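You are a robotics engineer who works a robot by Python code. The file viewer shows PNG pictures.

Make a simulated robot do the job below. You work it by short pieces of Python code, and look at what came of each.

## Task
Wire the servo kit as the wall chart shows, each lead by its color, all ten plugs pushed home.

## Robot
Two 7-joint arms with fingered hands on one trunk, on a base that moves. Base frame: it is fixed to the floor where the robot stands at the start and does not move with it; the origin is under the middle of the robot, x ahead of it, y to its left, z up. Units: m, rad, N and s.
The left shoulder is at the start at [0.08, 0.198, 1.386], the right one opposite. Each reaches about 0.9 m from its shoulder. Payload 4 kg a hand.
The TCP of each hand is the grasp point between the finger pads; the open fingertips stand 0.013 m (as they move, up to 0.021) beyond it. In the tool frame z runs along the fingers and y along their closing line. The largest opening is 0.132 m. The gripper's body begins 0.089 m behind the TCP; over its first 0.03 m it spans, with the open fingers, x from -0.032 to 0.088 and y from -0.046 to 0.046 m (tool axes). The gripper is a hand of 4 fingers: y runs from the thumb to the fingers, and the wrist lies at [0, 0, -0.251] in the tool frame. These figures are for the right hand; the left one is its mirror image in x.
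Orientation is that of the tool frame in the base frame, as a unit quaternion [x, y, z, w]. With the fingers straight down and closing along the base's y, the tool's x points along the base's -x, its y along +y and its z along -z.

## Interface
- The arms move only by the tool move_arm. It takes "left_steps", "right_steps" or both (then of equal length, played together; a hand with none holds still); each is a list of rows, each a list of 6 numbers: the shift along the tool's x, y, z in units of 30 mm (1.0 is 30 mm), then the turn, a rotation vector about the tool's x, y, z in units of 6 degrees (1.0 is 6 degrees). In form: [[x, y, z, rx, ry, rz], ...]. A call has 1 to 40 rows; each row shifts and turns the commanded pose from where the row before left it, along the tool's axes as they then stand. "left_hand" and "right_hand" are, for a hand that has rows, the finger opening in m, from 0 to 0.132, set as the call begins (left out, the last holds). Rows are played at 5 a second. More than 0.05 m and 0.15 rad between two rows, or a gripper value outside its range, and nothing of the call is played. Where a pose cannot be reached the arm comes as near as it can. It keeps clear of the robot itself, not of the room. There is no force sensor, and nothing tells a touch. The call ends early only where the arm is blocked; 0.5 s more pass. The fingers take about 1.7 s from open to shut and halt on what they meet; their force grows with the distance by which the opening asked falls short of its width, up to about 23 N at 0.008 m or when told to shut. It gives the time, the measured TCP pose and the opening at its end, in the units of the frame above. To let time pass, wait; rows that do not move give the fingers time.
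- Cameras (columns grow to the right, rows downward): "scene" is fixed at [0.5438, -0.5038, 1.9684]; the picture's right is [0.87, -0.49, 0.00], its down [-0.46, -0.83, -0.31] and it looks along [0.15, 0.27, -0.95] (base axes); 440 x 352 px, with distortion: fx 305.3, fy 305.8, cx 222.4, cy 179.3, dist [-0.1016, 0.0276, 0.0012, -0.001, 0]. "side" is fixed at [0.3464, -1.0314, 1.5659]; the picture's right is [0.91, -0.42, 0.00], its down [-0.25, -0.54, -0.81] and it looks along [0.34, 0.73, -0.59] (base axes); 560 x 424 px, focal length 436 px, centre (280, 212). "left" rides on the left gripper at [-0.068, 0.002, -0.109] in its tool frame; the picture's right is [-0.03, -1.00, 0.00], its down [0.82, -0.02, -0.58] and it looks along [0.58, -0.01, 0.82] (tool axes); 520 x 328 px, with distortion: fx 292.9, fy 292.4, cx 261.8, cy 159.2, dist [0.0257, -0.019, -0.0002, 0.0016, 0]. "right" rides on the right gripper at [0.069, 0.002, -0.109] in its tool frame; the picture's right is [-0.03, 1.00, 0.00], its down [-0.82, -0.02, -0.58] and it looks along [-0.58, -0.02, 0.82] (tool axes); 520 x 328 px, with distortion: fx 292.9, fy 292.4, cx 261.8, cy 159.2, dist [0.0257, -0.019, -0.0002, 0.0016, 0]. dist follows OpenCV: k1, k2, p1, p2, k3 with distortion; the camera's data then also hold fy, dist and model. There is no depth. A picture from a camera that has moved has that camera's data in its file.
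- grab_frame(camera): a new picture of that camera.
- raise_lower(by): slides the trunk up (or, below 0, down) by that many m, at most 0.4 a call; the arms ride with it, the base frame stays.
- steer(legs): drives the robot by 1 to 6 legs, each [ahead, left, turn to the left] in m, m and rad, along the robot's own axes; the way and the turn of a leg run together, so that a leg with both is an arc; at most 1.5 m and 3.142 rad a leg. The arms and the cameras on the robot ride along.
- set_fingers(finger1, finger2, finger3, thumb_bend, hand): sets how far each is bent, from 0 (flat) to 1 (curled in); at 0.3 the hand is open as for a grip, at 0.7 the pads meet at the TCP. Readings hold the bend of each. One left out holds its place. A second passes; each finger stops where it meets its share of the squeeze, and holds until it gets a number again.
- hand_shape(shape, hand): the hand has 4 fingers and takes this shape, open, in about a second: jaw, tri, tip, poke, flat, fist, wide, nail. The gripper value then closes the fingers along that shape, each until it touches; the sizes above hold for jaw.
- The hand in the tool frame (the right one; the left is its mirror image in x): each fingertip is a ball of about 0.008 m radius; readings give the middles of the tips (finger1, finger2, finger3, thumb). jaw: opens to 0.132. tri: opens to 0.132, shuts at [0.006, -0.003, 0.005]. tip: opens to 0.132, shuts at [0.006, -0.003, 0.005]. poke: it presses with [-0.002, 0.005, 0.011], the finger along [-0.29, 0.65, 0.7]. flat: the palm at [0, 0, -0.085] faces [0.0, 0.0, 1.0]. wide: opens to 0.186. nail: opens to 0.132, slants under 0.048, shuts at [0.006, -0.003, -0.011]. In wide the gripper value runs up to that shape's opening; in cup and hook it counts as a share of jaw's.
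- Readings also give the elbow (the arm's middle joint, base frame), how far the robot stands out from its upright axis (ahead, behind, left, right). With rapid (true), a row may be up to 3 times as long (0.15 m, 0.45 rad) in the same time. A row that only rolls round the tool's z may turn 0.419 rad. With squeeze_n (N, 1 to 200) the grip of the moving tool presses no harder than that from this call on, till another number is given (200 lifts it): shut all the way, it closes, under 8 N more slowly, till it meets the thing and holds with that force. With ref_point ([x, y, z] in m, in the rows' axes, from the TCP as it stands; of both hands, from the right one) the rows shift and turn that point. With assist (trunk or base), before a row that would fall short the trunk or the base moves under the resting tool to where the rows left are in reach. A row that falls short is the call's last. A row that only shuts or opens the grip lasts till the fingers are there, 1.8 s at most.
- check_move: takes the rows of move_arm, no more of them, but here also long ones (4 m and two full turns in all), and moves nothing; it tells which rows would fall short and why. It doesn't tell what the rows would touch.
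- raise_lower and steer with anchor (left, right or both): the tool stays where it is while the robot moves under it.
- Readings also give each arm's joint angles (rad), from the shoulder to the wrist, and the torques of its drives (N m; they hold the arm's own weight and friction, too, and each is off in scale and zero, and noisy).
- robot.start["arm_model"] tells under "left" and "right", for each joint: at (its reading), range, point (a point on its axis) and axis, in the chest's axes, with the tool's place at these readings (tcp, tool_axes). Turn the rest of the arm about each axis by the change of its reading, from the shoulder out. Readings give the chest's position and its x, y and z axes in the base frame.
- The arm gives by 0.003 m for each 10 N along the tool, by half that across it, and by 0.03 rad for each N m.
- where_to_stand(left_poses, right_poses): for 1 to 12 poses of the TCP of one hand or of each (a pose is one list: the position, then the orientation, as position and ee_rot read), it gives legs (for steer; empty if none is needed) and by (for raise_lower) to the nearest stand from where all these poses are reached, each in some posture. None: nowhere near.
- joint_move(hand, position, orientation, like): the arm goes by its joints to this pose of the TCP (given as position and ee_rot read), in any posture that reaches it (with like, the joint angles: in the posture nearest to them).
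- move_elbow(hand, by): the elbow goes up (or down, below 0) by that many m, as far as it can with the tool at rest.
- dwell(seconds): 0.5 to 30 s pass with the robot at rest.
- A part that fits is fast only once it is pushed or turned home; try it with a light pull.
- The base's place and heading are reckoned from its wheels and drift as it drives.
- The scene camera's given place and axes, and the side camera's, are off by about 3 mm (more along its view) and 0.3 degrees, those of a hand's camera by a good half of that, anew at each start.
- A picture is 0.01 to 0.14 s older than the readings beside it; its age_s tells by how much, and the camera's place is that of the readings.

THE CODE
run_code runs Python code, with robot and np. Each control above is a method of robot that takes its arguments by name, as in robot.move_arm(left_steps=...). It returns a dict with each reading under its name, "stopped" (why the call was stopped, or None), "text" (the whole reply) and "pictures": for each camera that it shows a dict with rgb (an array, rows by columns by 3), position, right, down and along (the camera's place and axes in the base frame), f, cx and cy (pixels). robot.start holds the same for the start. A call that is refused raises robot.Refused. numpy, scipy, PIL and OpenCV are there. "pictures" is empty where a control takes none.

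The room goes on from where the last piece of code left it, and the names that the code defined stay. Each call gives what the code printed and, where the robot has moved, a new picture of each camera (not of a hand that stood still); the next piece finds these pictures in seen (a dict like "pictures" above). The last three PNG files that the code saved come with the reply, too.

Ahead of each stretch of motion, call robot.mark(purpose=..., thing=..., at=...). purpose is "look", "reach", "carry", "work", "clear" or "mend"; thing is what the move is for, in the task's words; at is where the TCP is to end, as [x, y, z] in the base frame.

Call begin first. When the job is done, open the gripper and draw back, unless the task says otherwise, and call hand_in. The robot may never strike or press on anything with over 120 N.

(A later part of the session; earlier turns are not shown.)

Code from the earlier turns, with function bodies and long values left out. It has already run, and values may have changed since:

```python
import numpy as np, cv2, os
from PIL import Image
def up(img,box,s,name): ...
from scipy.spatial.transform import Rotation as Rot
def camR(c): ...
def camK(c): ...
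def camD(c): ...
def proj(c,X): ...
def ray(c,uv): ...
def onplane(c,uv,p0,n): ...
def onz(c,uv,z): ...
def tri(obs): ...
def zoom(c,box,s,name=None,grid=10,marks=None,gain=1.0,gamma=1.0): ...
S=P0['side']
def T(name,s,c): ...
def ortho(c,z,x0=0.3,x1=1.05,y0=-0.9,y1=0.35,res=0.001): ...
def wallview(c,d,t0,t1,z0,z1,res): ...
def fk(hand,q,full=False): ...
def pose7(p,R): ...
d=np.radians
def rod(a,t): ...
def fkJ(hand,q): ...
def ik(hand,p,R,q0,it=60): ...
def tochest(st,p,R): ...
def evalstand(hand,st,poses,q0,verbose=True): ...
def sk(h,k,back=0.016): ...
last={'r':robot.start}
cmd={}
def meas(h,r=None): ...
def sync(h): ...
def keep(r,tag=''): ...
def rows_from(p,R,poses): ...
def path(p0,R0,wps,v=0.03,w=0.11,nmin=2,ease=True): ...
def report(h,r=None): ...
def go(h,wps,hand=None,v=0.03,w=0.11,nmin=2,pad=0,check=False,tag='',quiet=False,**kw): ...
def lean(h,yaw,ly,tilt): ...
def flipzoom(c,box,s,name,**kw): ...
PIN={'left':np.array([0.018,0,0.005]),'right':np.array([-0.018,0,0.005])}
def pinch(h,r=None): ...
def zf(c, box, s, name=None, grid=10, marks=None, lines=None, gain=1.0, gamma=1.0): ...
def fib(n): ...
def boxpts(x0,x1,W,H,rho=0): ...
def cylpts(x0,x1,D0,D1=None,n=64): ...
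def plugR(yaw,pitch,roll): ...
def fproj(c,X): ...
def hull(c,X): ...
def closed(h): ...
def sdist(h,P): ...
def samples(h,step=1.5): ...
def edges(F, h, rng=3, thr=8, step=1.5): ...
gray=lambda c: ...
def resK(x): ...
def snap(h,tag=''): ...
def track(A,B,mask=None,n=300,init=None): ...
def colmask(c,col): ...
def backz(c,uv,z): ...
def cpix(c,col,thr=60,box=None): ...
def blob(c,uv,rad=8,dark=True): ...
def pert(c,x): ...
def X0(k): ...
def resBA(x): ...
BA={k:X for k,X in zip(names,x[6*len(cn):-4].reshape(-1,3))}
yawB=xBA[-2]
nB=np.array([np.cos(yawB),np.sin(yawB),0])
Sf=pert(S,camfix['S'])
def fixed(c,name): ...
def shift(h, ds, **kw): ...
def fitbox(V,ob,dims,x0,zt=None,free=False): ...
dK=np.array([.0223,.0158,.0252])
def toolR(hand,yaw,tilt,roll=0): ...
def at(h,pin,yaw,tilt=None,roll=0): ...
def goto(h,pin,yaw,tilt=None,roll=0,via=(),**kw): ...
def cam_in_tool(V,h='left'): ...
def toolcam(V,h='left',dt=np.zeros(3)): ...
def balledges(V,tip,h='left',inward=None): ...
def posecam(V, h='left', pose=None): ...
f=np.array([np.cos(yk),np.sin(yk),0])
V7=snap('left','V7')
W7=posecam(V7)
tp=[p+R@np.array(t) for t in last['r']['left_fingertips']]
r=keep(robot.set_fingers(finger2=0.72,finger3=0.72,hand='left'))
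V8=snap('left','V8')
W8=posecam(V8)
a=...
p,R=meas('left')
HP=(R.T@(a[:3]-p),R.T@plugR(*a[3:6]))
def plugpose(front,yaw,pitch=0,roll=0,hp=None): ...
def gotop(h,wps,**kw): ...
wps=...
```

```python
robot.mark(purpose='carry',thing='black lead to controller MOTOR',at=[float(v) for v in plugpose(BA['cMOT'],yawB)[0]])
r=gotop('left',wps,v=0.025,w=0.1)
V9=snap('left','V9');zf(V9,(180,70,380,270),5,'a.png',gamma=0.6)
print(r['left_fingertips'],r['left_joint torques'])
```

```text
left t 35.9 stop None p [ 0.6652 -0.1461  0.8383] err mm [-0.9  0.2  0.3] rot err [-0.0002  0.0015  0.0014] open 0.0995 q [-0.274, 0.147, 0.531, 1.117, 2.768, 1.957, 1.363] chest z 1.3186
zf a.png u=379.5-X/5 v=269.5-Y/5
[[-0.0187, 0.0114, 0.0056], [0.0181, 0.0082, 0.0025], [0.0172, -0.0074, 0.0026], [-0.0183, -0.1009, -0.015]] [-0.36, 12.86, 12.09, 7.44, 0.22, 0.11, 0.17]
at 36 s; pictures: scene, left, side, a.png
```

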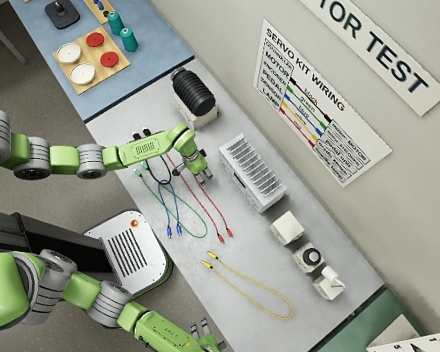

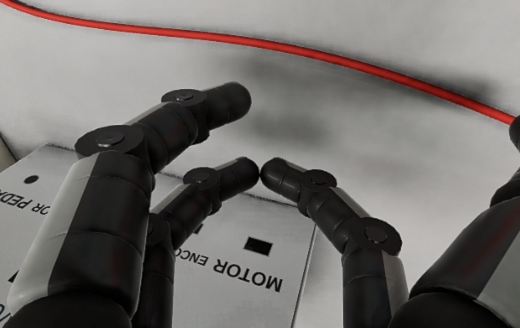

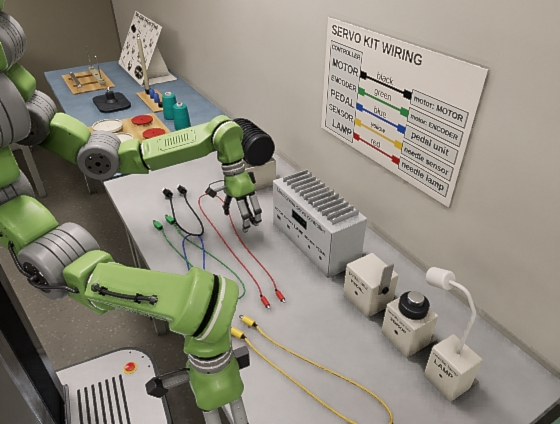

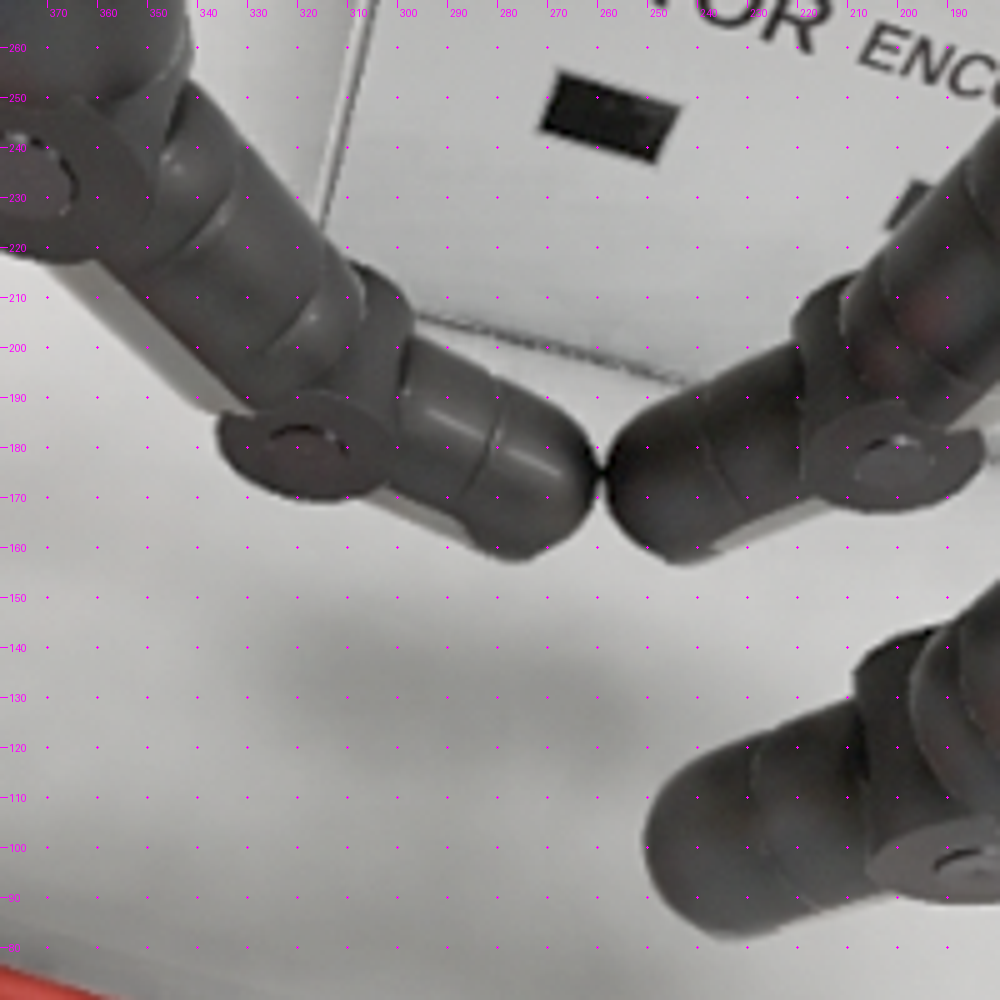

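```python
S9=fixed(seen['side'],'side');C9=fixed(seen['scene'],'scene')
a1=zoom(S9,(145,175,215,245),12,None,gamma=0.6);a0=zoom(S,(145,175,215,245),12,None,gamma=0.6)
Image.fromarray(np.hstack([np.array(a0),np.array(a1)])).save('a.png')
zoom(C9,(120,115,190,190),12,'b.png',gamma=0.6)
zf(V9,(0,130,340,328),4,'c.png',gamma=0.7)
```

```text
zf c.png u=339.5-X/4 v=327.5-Y/4
at 36 s; pictures: a.png, b.png, c.png
```

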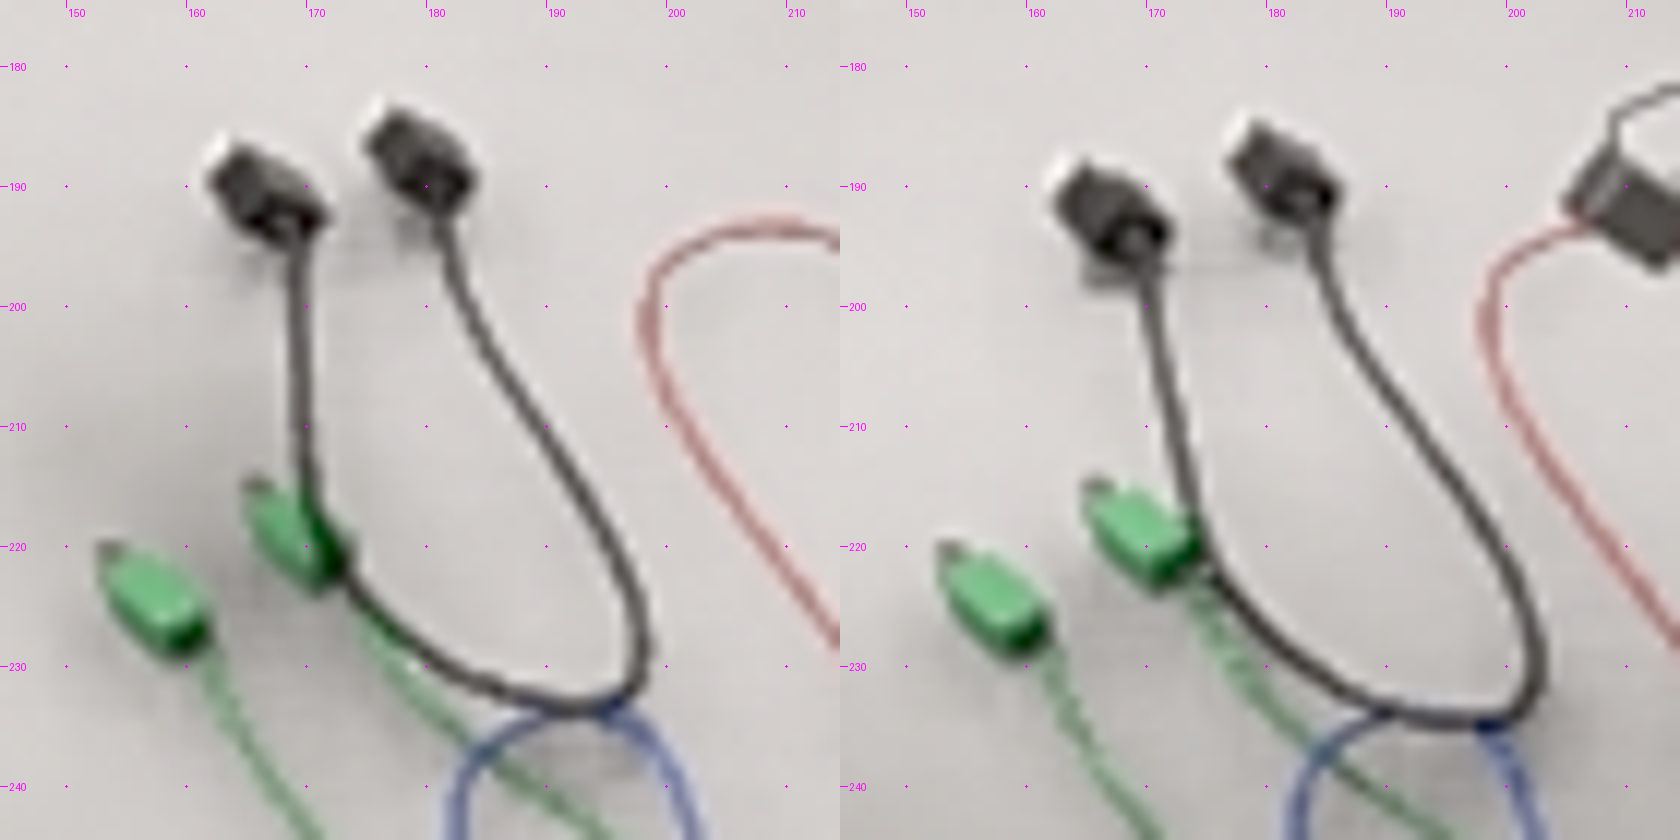

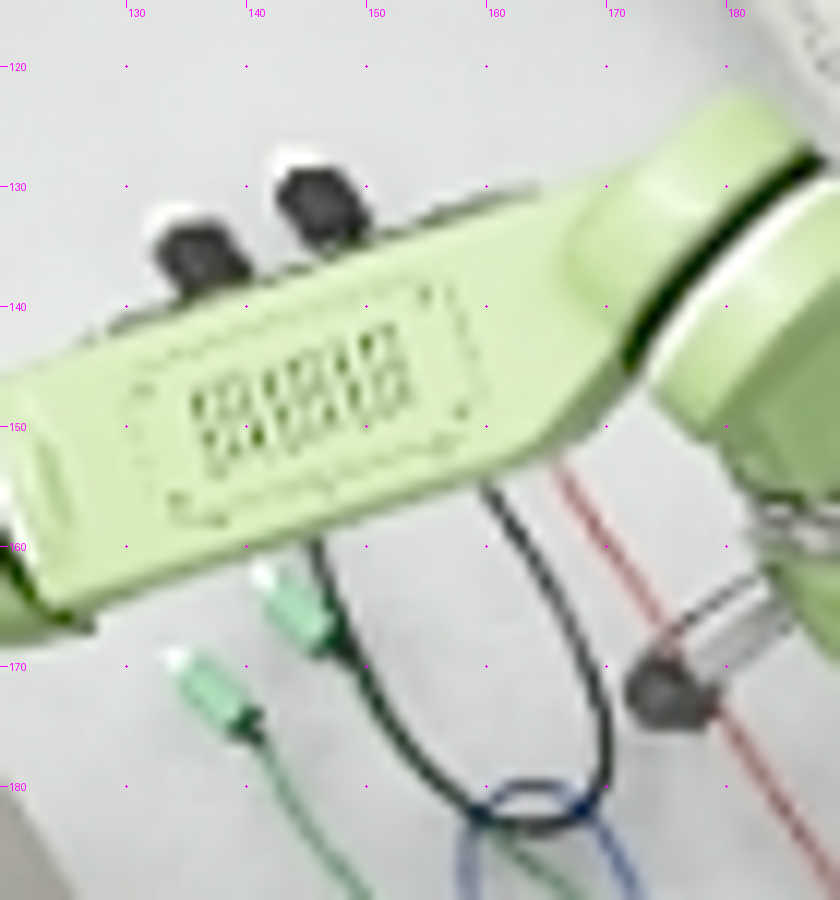

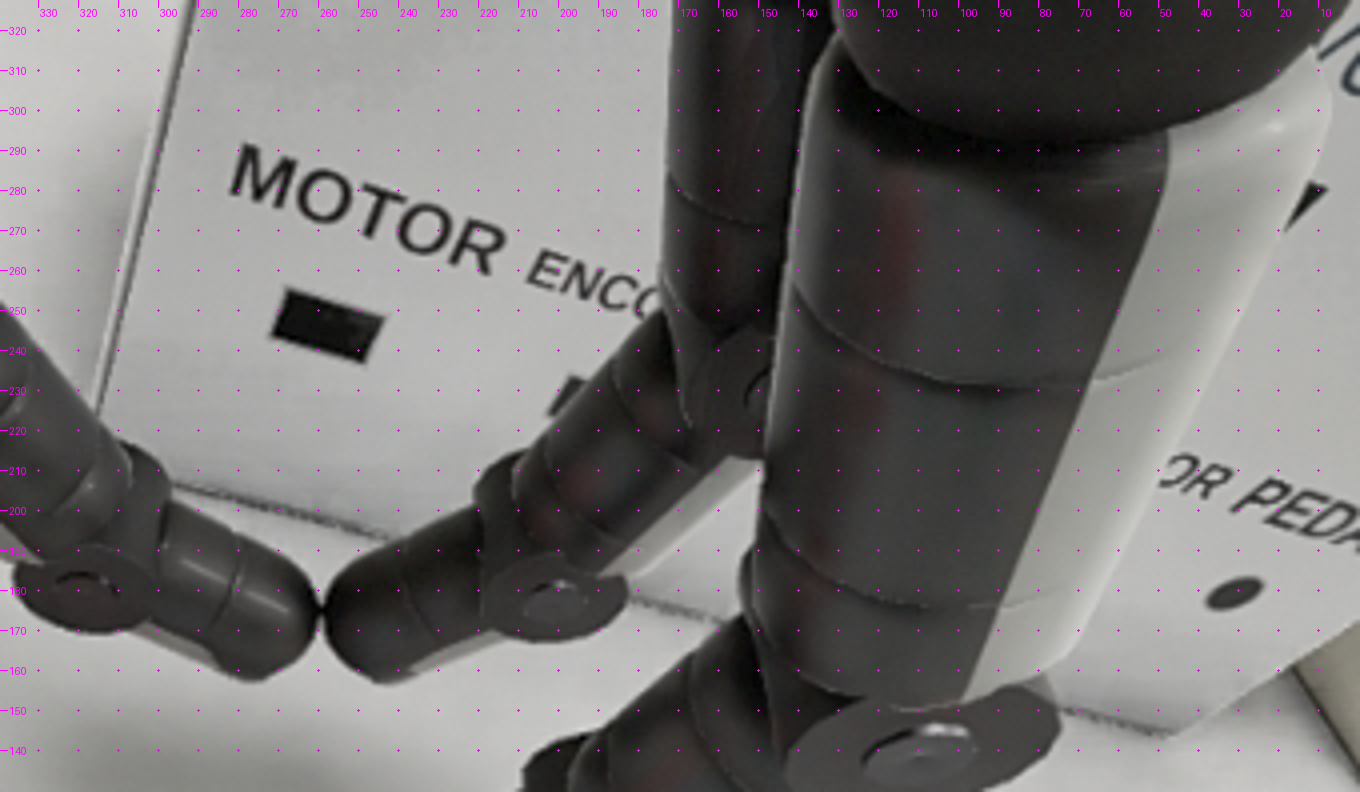

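```python
kc=onz(Sf,(181.8,189.2),0.797)-onz(Sf,(179.6,188),0.797)+BA['k1'];print(kc)
robot.mark(purpose='mend',thing='black lead, first plug (pick it up again)',at=[float(v) for v in at('left',kc,d(94),d(5),d(12))[0]])
r=keep(robot.set_fingers(finger1=0.0,finger2=0.606,finger3=0.606,hand='left'))
via=[at('left',[0.645,-0.04,0.865],d(35),d(6),d(-6)),at('left',[0.575,0.12,0.855],d(82),d(5),d(7))]
r=goto('left',[kc[0],kc[1]-0.004,0.8225],d(94),d(5),d(12),via=via,v=0.03,w=0.12)
print(r['left_fingertips'])
V10=snap('left','V10');zf(V10,(180,70,380,220),6,'a.png',gamma=0.5)
```

```text
[0.5529 0.1626 0.7973]
left t 40.9 stop None p [0.5531 0.1418 0.8237] err mm [-2.8  1.8 -1.7] rot err [-0.0044  0.0027  0.0003] open 0.189 q [0.162, -0.087, 0.742, 1.152, 1.899, 2.679, 1.869] chest z 1.3132
pinch [0.5511 0.1601 0.8203]
[[-0.0188, 0.103, -0.013], [0.018, 0.0241, 0.0055], [0.0178, -0.0244, 0.0046], [-0.0183, -0.1009, -0.015]]
zf a.png u=379.5-X/6 v=219.5-Y/6
at 41 s; pictures: scene, left, side, a.png
```

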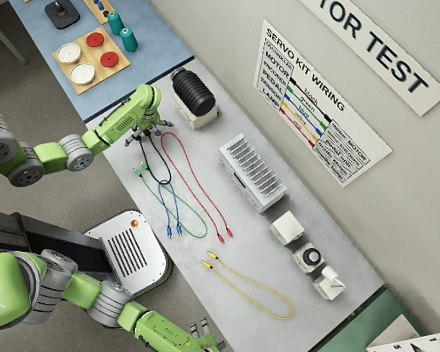

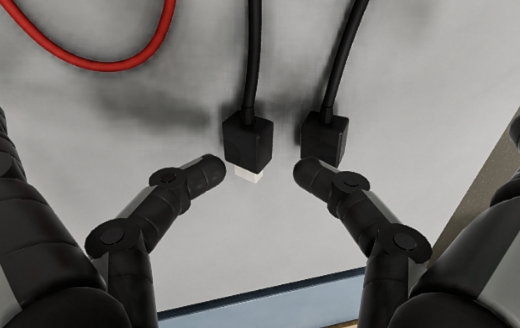

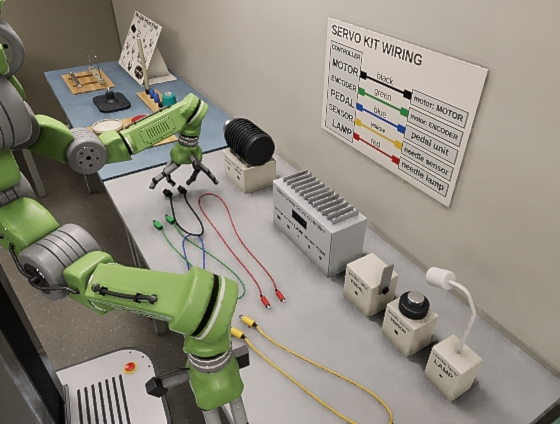

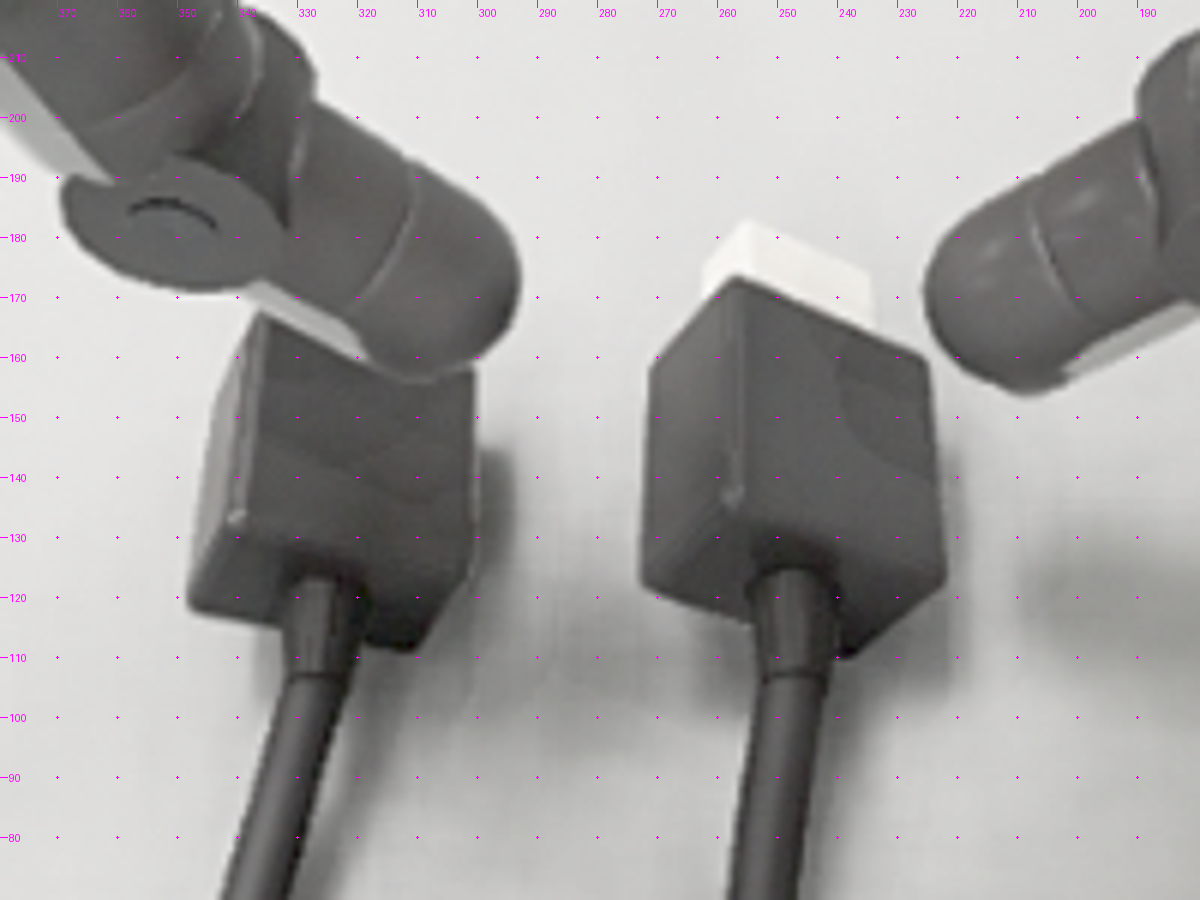

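```python
W10=posecam(V10)
a=fitbox(W10,{(0,1,1):(256.5,174),(0,-1,1):(224.7,159.8),(0,1,-1):(271.5,158.3),(1,1,1):(257.5,136),(1,1,-1):(273.2,122),(1,-1,-1):(237.7,109.3),(1,-1,1):(221.3,123)},dK,[.55,.176,.797,d(95),0,.7])
b=fitbox(W10,{(0,1,1):(336,168),(0,-1,1):(300.3,158),(1,1,1):(340,132.7),(1,1,-1):(348.5,118.3),(1,-1,-1):(310.7,110.3),(1,-1,1):(300.5,125)},dK,[.506,.176,.797,d(95),0,.7])
def rel(h,a):
    p,R=meas(h);f=np.array([np.cos(a[3]),np.sin(a[3]),0]);rt=np.array([f[1],-f[0],0])
    for t in last['r'][h+'_fingertips']:
        t=p+R@np.array(t);print('fwd,right,up from plug front mm',np.round(1e3*np.array([(t-a[:3])@f,(t-a[:3])@rt,t[2]-a[2]]),1),'z %.4f'%t[2])
    return f,rt
f,rt=rel('left',a)
```

```text
front [0.5508 0.1738 0.7939] ypr [94.2513  0.0032 43.2933] low z 0.7805 [] [ 0.5 -0.2 -0.5 -0.  -0.2 -0.1 -0.1  0.3 -0.  -0.4  0.6  0.5 -0.3 -0.1]
front [0.5038 0.1755 0.7928] ypr [99.9093 -0.2384 40.0691] low z 0.7795 [] [-0.1 -0.1  0.1  0.3 -0.   0.5 -0.2 -0.5  0.1  0.2  0.2 -0.4]
fwd,right,up from plug front mm [-52.6 102.9  19.2] z 0.8131
fwd,right,up from plug front mm [-13.9  22.8  20.8] z 0.8147
fwd,right,up from plug front mm [-13.8 -24.5  31.9] z 0.8258
fwd,right,up from plug front mm [-50.8 -96.   64.3] z 0.8582
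at 41 s; pictures: none, as the robot has not moved
```

```python
def nudge(h,dp,rv=(0,0,0),about=None,via=(),**kw):
    # base-frame shift and turn (about the pinch or a given tool point) of the commanded pose
    p,R=cmd[h];o=PIN[h] if about is None else np.array(about);R2=Rot.from_rotvec(rv).as_matrix()@R
    mk=lambda q:(p+R@o+np.array(q,float)-R2@o,R2)
    r=go(h,[mk(q) for q in via]+[mk(dp)],**kw);return r
dv=0.0008*rt-0.0008*f
r=nudge('left',dv+[0,0,-0.026],-f*d(1.5),via=[dv+[0,0,-0.01]],v=0.007)
V11=snap('left','V11');zf(V11,(180,100,380,230),6,'a.png',gamma=0.5);print(r['left_fingertips'])
```

```text
left t 42.4 stop None p [0.554  0.1413 0.8001] err mm [-2.7  2.1  0.7] rot err [-0.0009  0.0019  0.0029] open 0.189 q [0.161, -0.049, 0.599, 1.223, 2.018, 2.538, 1.993] chest z 1.3132
zf a.png u=379.5-X/6 v=229.5-Y/6
[[-0.0188, 0.103, -0.013], [0.018, 0.0241, 0.0055], [0.0178, -0.0244, 0.0046], [-0.0183, -0.1009, -0.015]]
at 42 s; pictures: scene, left, side, a.png
```

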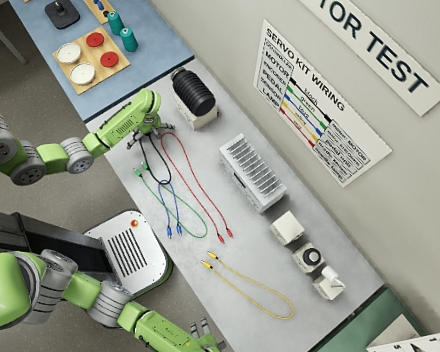

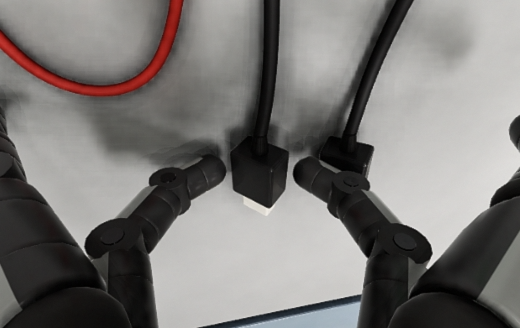

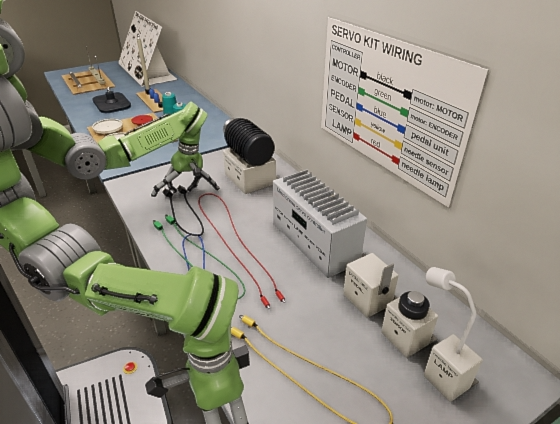

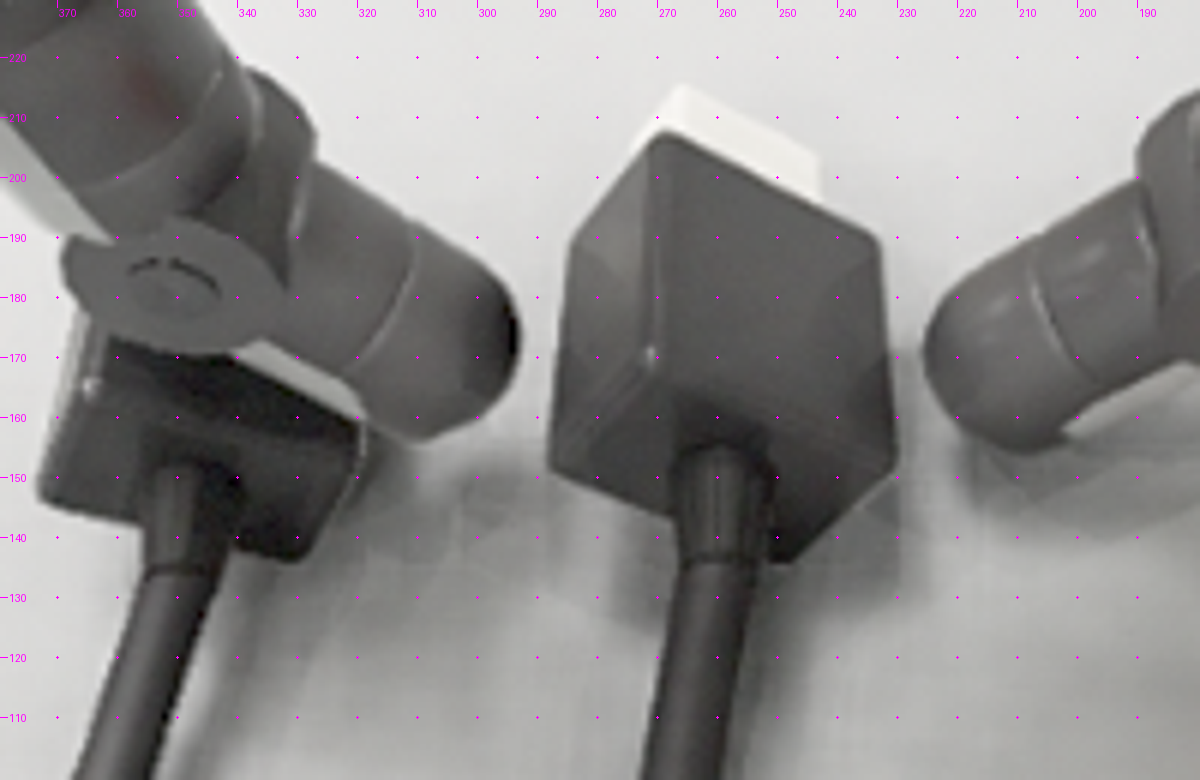

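```python
W11=posecam(V11)
a=fitbox(W11,{(0,1,1):(268.7,208.5),(0,-1,1):(233,189.5),(0,1,-1):(284.8,189),(1,1,1):(271.3,170),(1,1,-1):(288.6,151.3),(1,-1,-1):(249.5,134.8),(1,-1,1):(229.7,151.3)},dK,[.55,.176,.797,d(95),0,.7])
f,rt=rel('left',a)
```

```text
front [0.5503 0.1736 0.795 ] ypr [94.2907  0.0818 43.8187] low z 0.7816 [] [ 0.1 -0.2 -0.7 -0.   0.2 -0.1 -0.4 -0.   0.3 -0.2  0.1  0.3  0.2  0.2]
fwd,right,up from plug front mm [-52.8 104.5  -2.7] z 0.7923
fwd,right,up from plug front mm [-14.2  24.3  -3.2] z 0.7918
fwd,right,up from plug front mm [-14.2 -23.2   6.6] z 0.8016
fwd,right,up from plug front mm [-51.6 -95.5  36.9] z 0.8319
at 42 s; pictures: none, as the robot has not moved
```

```python
r=nudge('left',[0,0,-0.0022]-0.0004*rt,v=0.007)
V12=snap('left','V12');print(r['left_fingertips'])
r=keep(robot.set_fingers(finger2=0.72,finger3=0.72,hand='left'));print(r['left_fingertips'],r['left_bend'])
V13=snap('left','V13')
r=nudge('left',[0,0,0.02],v=0.008);print(r['left_fingertips'],r['left_bend'])
V14=snap('left','V14')
Image.fromarray(np.hstack([np.array(zf(V,(200,120,320,230),5,None,gamma=0.5)) for V in (V12,V13,V14)])).save('a.png')
```

```text
left t 43.2 stop None p [0.5547 0.1425 0.7974] err mm [-1.6  3.3  0.2] rot err [-0.0009  0.0019  0.0029] open 0.189 q [0.161, -0.045, 0.586, 1.227, 2.028, 2.525, 2.004] chest z 1.3132
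[[-0.0188, 0.103, -0.013], [0.018, 0.0241, 0.0055], [0.0178, -0.0244, 0.0046], [-0.0183, -0.1009, -0.015]]
[[-0.0188, 0.103, -0.013], [0.0178, 0.0226, 0.0069], [0.0174, -0.0188, 0.0072], [-0.0183, -0.1009, -0.015]] [0.01, 0.61, 0.63, 0.0]
left t 45.7 stop None p [0.5548 0.1409 0.8166] err mm [-1.5  1.7 -0.6] rot err [0.0002 0.0035 0.    ] open 0.189 q [0.162, -0.08, 0.675, 1.215, 1.95, 2.62, 1.923] chest z 1.3131
[[-0.0188, 0.103, -0.013], [0.0178, 0.0182, 0.0055], [0.018, -0.0095, 0.0042], [-0.0183, -0.1009, -0.015]] [0.01, 0.64, 0.69, 0.0]
zf None u=319.5-X/5 v=229.5-Y/5
zf None u=319.5-X/5 v=229.5-Y/5
zf None u=319.5-X/5 v=229.5-Y/5
at 46 s; pictures: scene, left, side, a.png
```

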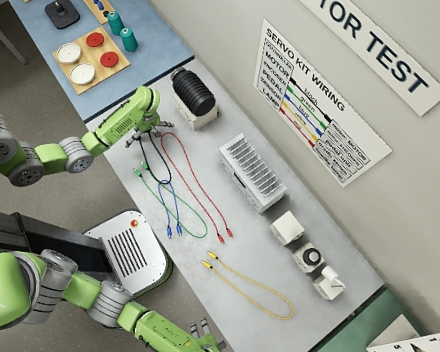

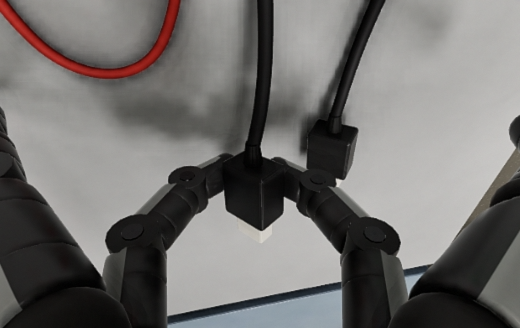

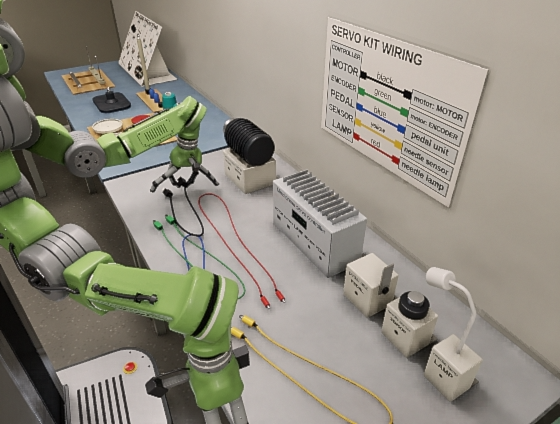

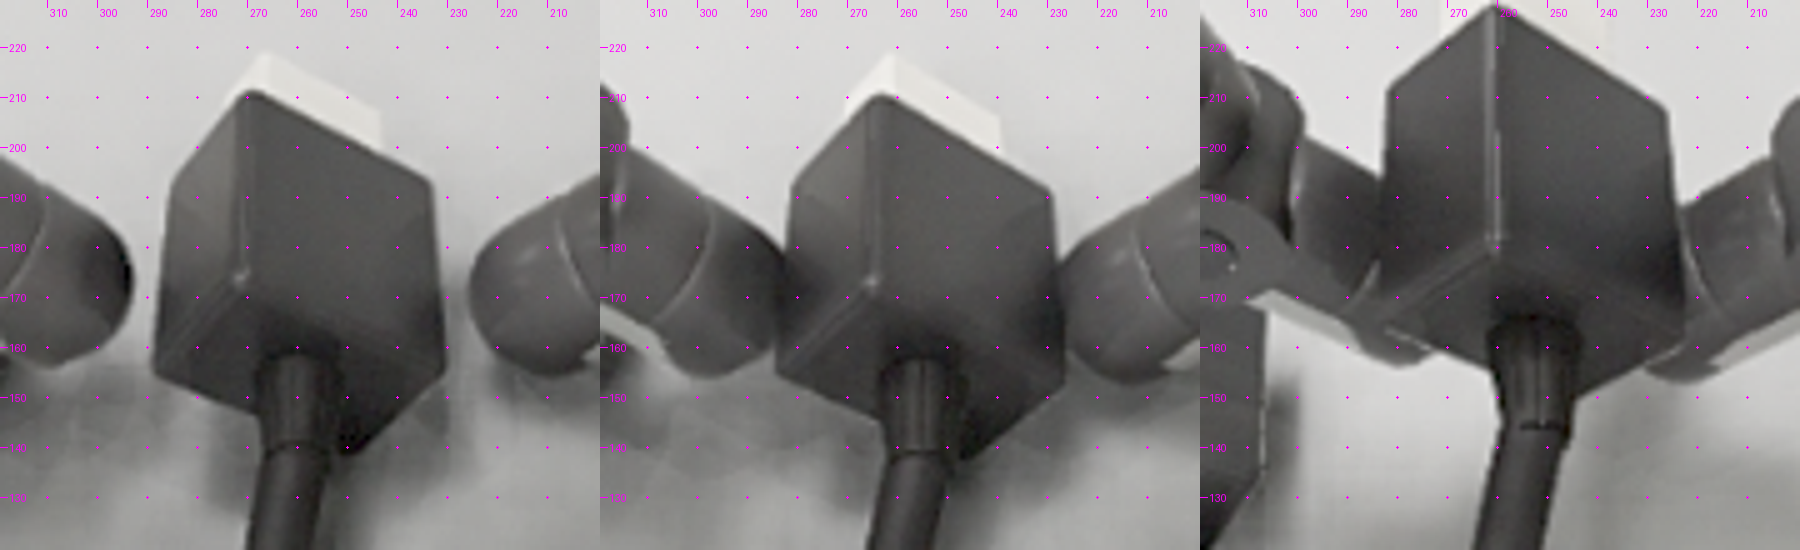

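```python
V14b=dict(seen['left'])
r=keep(robot.dwell(seconds=0.5));print(r['left_fingertips'],r['left_bend'],r['clock'])
V15=snap('left','V15')
Image.fromarray(np.hstack([np.array(zf(V,(200,130,320,250),5,None,gamma=0.5)) for V in (V14,V14b,V15)])).save('a.png')
zf(V15,(160,125,360,260),6,'b.png',gamma=0.5)
```

```text
[[-0.0188, 0.103, -0.013], [0.0179, 0.0112, 0.0068], [0.0178, -0.0013, 0.0024], [-0.0183, -0.1009, -0.015]] [0.01, 0.67, 0.73, 0.0] 46.7
zf None u=319.5-X/5 v=249.5-Y/5
zf None u=319.5-X/5 v=249.5-Y/5
zf None u=319.5-X/5 v=249.5-Y/5
zf b.png u=359.5-X/6 v=259.5-Y/6
at 47 s; pictures: scene, side, a.png, b.png
```

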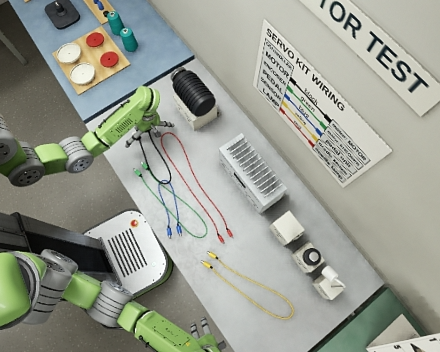

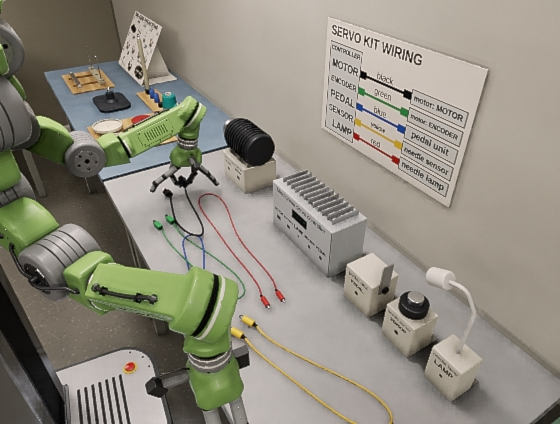

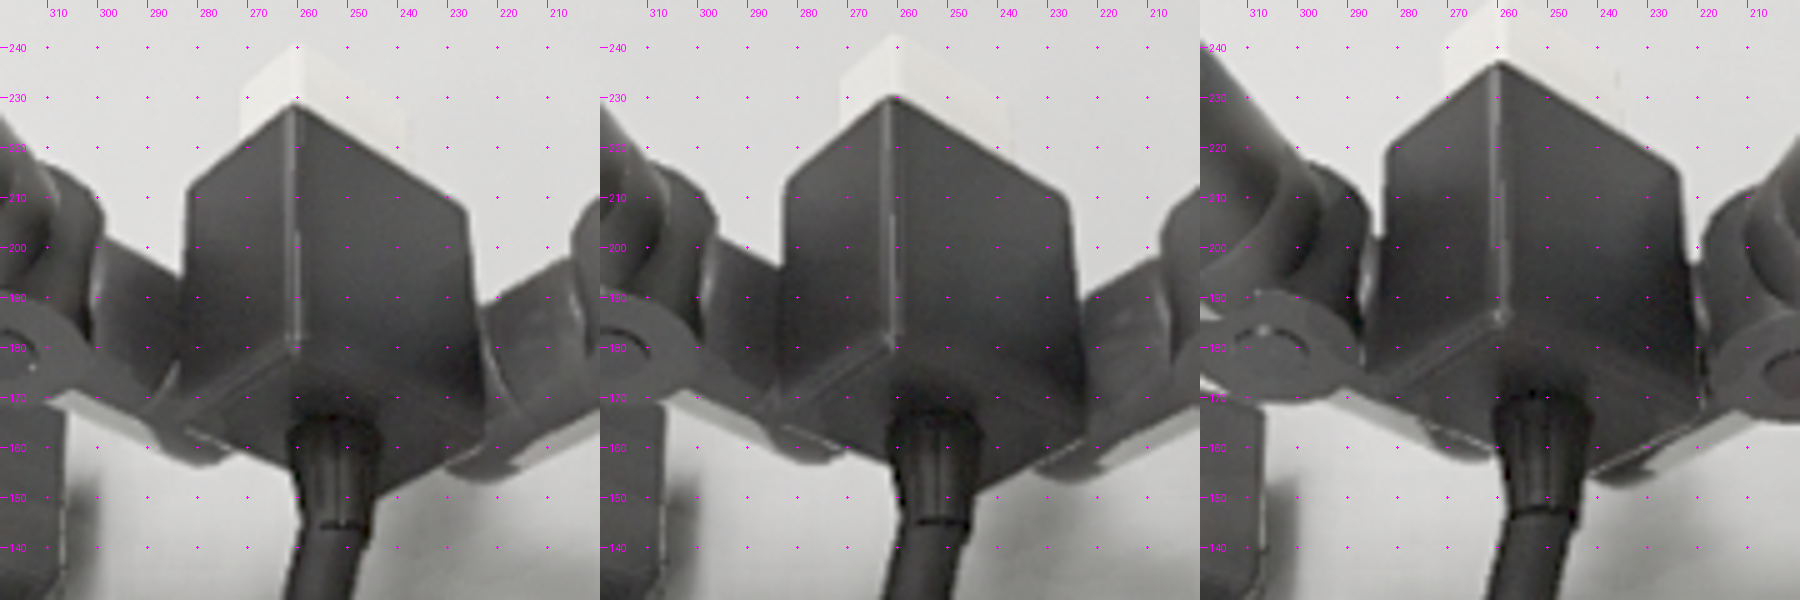

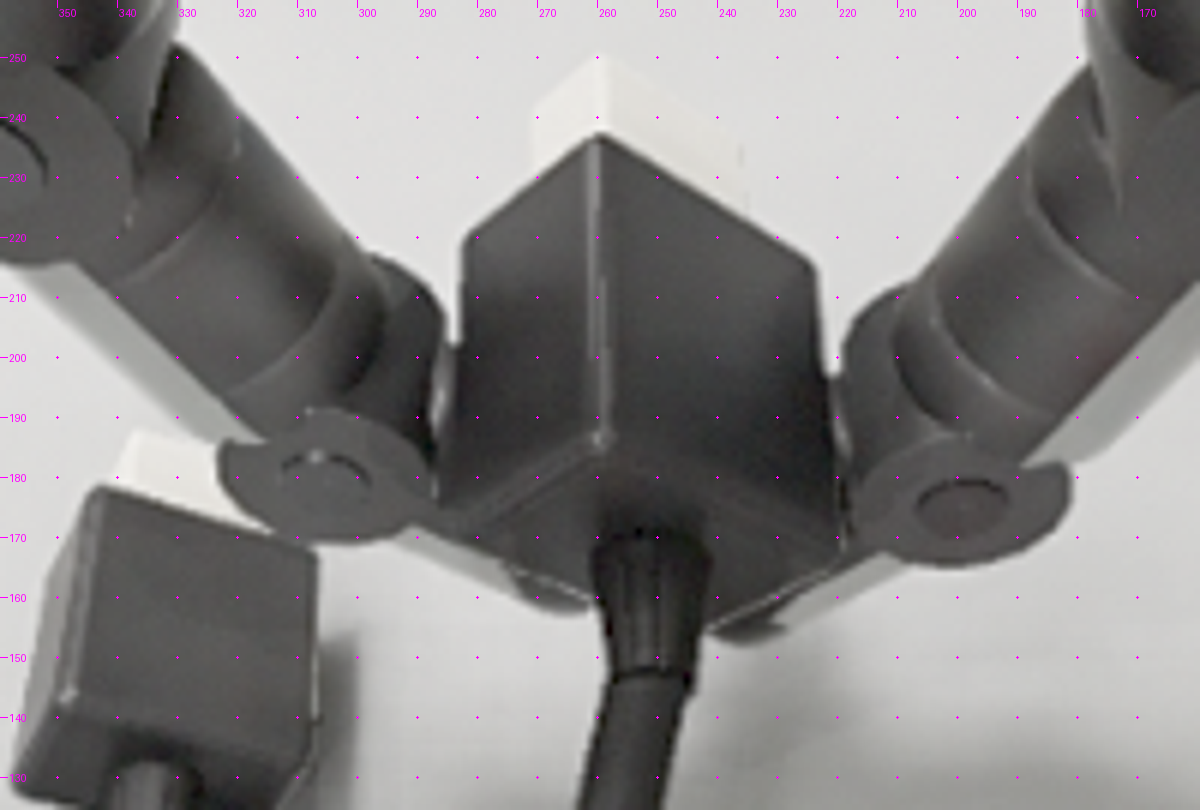

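```python
pc,Rc=V12['cmd'];zball=(pc+Rc@np.array([0.018,0.0241,0.005]))[2];print('commanded z of the low tip at the bench',zball, 'reading',(meas('left',V12['r'])[0]+meas('left',V12['r'])[1]@np.array([0.018,0.0241,0.005]))[2])
ZB=zball
robot.mark(purpose='mend',thing='black lead, first plug (grip anew on its flat sides)',at=[float(v) for v in pc])
r=keep(robot.set_fingers(finger1=0.678,hand='left'))
pin0=pc+Rc@PIN['left'];Rn=toolR('left',d(94.5),d(6),d(20));pin=pin0+0.002*rt;pin[2]=ZB+0.0005-(Rn@np.array([0,0.0241,0]))[2];print(pin0,pin)
pnow,Rnow=cmd['left']
r=go('left',[(pnow+[0,0,-0.004],Rnow),(pin-Rn@PIN['left'],Rn)],v=0.004,w=0.04);print(r['left_fingertips'])
r=keep(robot.set_fingers(finger2=0.606,finger3=0.606,hand='left'));print(r['left_fingertips'])
V16=snap('left','V16');zf(V16,(180,100,380,230),6,'a.png',gamma=0.5)
```

```text
commanded z of the low tip at the bench 0.789394746101556 reading 0.7895517842085416
[0.5544 0.1575 0.7938] [0.5564 0.1576 0.7981]
left t 50.0 stop None p [0.5566 0.1411 0.7994] err mm [-2.3  1.8 -1.6] rot err [-0.0025  0.0013  0.0037] open 0.101 q [0.145, 0.08, 0.63, 0.96, 1.868, 2.688, 1.883] chest z 1.3132
[[-0.0176, 0.0137, 0.0051], [0.0179, 0.0112, 0.0068], [0.0178, -0.0013, 0.0024], [-0.0183, -0.1009, -0.015]]
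[[-0.0176, 0.0137, 0.0051], [0.018, 0.0241, 0.0054], [0.0182, -0.0243, 0.0039], [-0.0183, -0.1009, -0.015]]
zf a.png u=379.5-X/6 v=229.5-Y/6
at 51 s; pictures: scene, left, side, a.png
```

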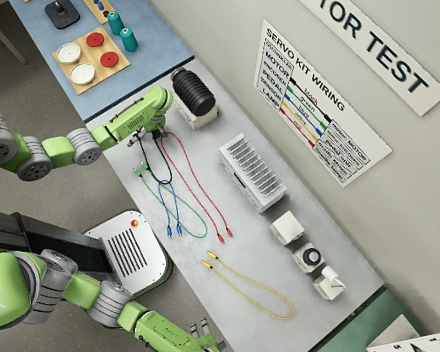

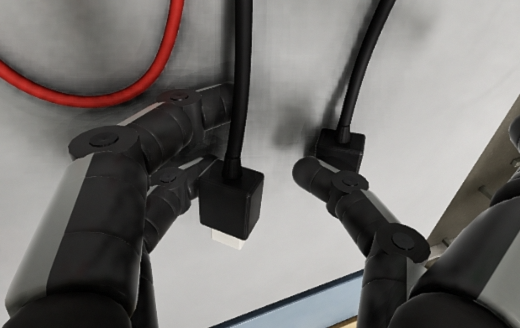

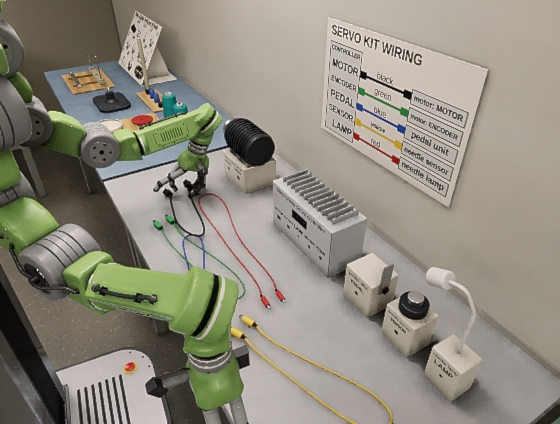

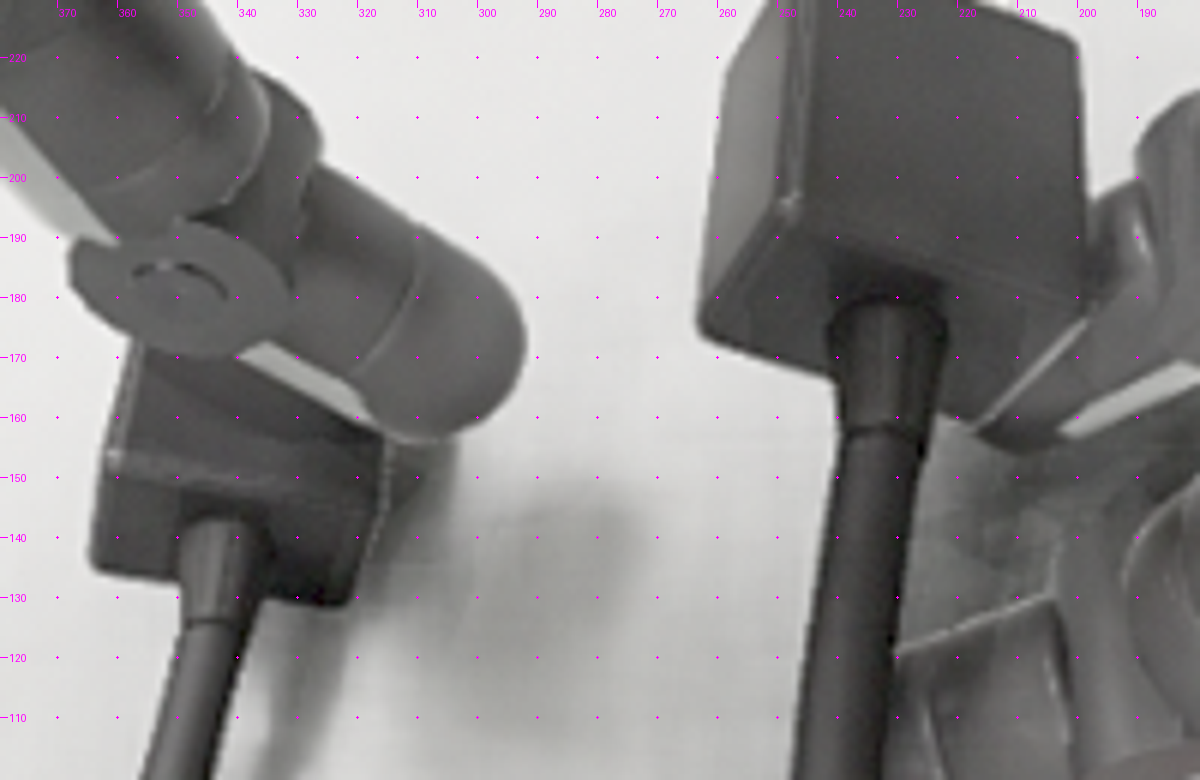

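```python
pnow,Rnow=cmd['left'];ball=np.array([0.018,0.0241,0.005])
r=nudge('left',0.009*rt+[0,0,0.0045],-f*d(18),about=ball,v=0.005,w=0.07)
V17=snap('left','V17');zf(V17,(180,100,380,240),6,'a.png',gamma=0.5)
```

```text
left t 53.1 stop None p [0.5641 0.1401 0.7978] err mm [-1.4  0.3 -0.5] rot err [ 0.0012 -0.0007  0.0013] open 0.101 q [0.157, -0.096, 0.503, 1.421, 2.157, 2.353, 2.157] chest z 1.3132
zf a.png u=379.5-X/6 v=239.5-Y/6
at 53 s; pictures: scene, left, side, a.png
```

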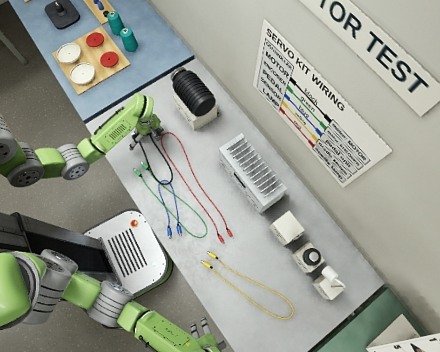

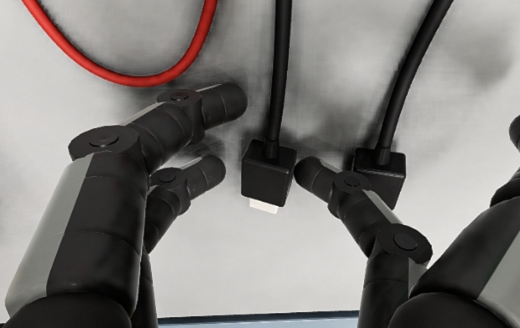

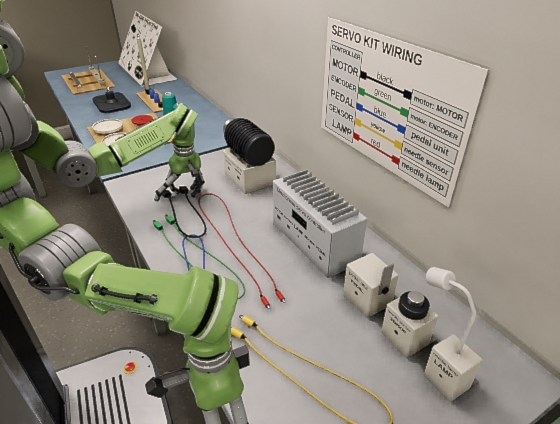

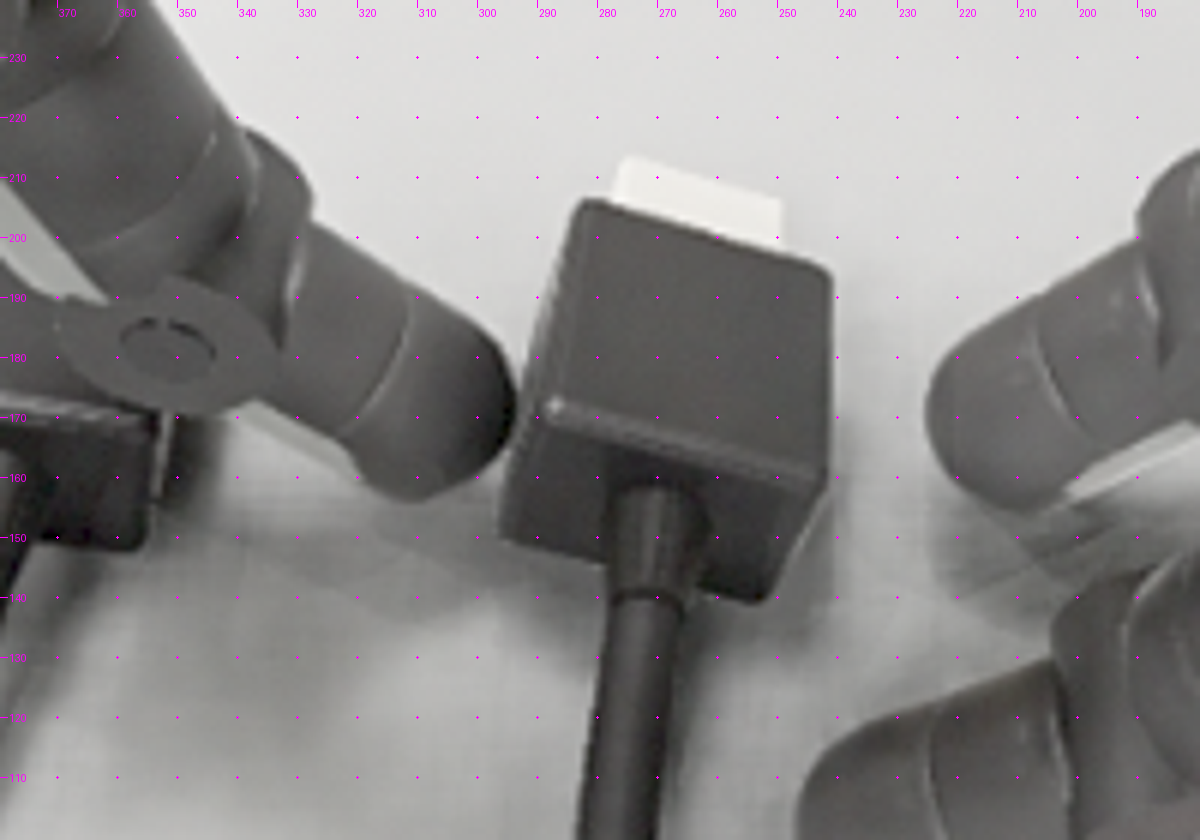

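```python
W17=posecam(V17)
a=fitbox(W17,{(0,1,1):(283,207.3),(0,-1,1):(240.3,194.5),(1,1,1):(288.5,171.5),(1,1,-1):(297,149.7),(1,-1,-1):(252,138.3),(1,-1,1):(242.3,160)},dK,[.56,.176,.795,d(95),0,.35])
f,rt=rel('left',a)
zf(V17,(330,90,450,230),6,'a.png',gamma=0.5)
```

```text
front [0.5571 0.1737 0.7921] ypr [92.3402  2.4194 18.7164] low z 0.7811 [] [-0.3 -0.5  0.3  0.3  0.7  0.4 -0.3 -0.1  0.4  0.4 -0.8 -0.6]
fwd,right,up from plug front mm [-50.3  19.7  -1.7] z 0.7904
fwd,right,up from plug front mm [-14.5  28.9   1.4] z 0.7935
fwd,right,up from plug front mm [-16.2 -21.    3.7] z 0.7958
fwd,right,up from plug front mm [-57.5 -93.9  22.1] z 0.8142
zf a.png u=449.5-X/6 v=229.5-Y/6
at 53 s; pictures: a.png
```

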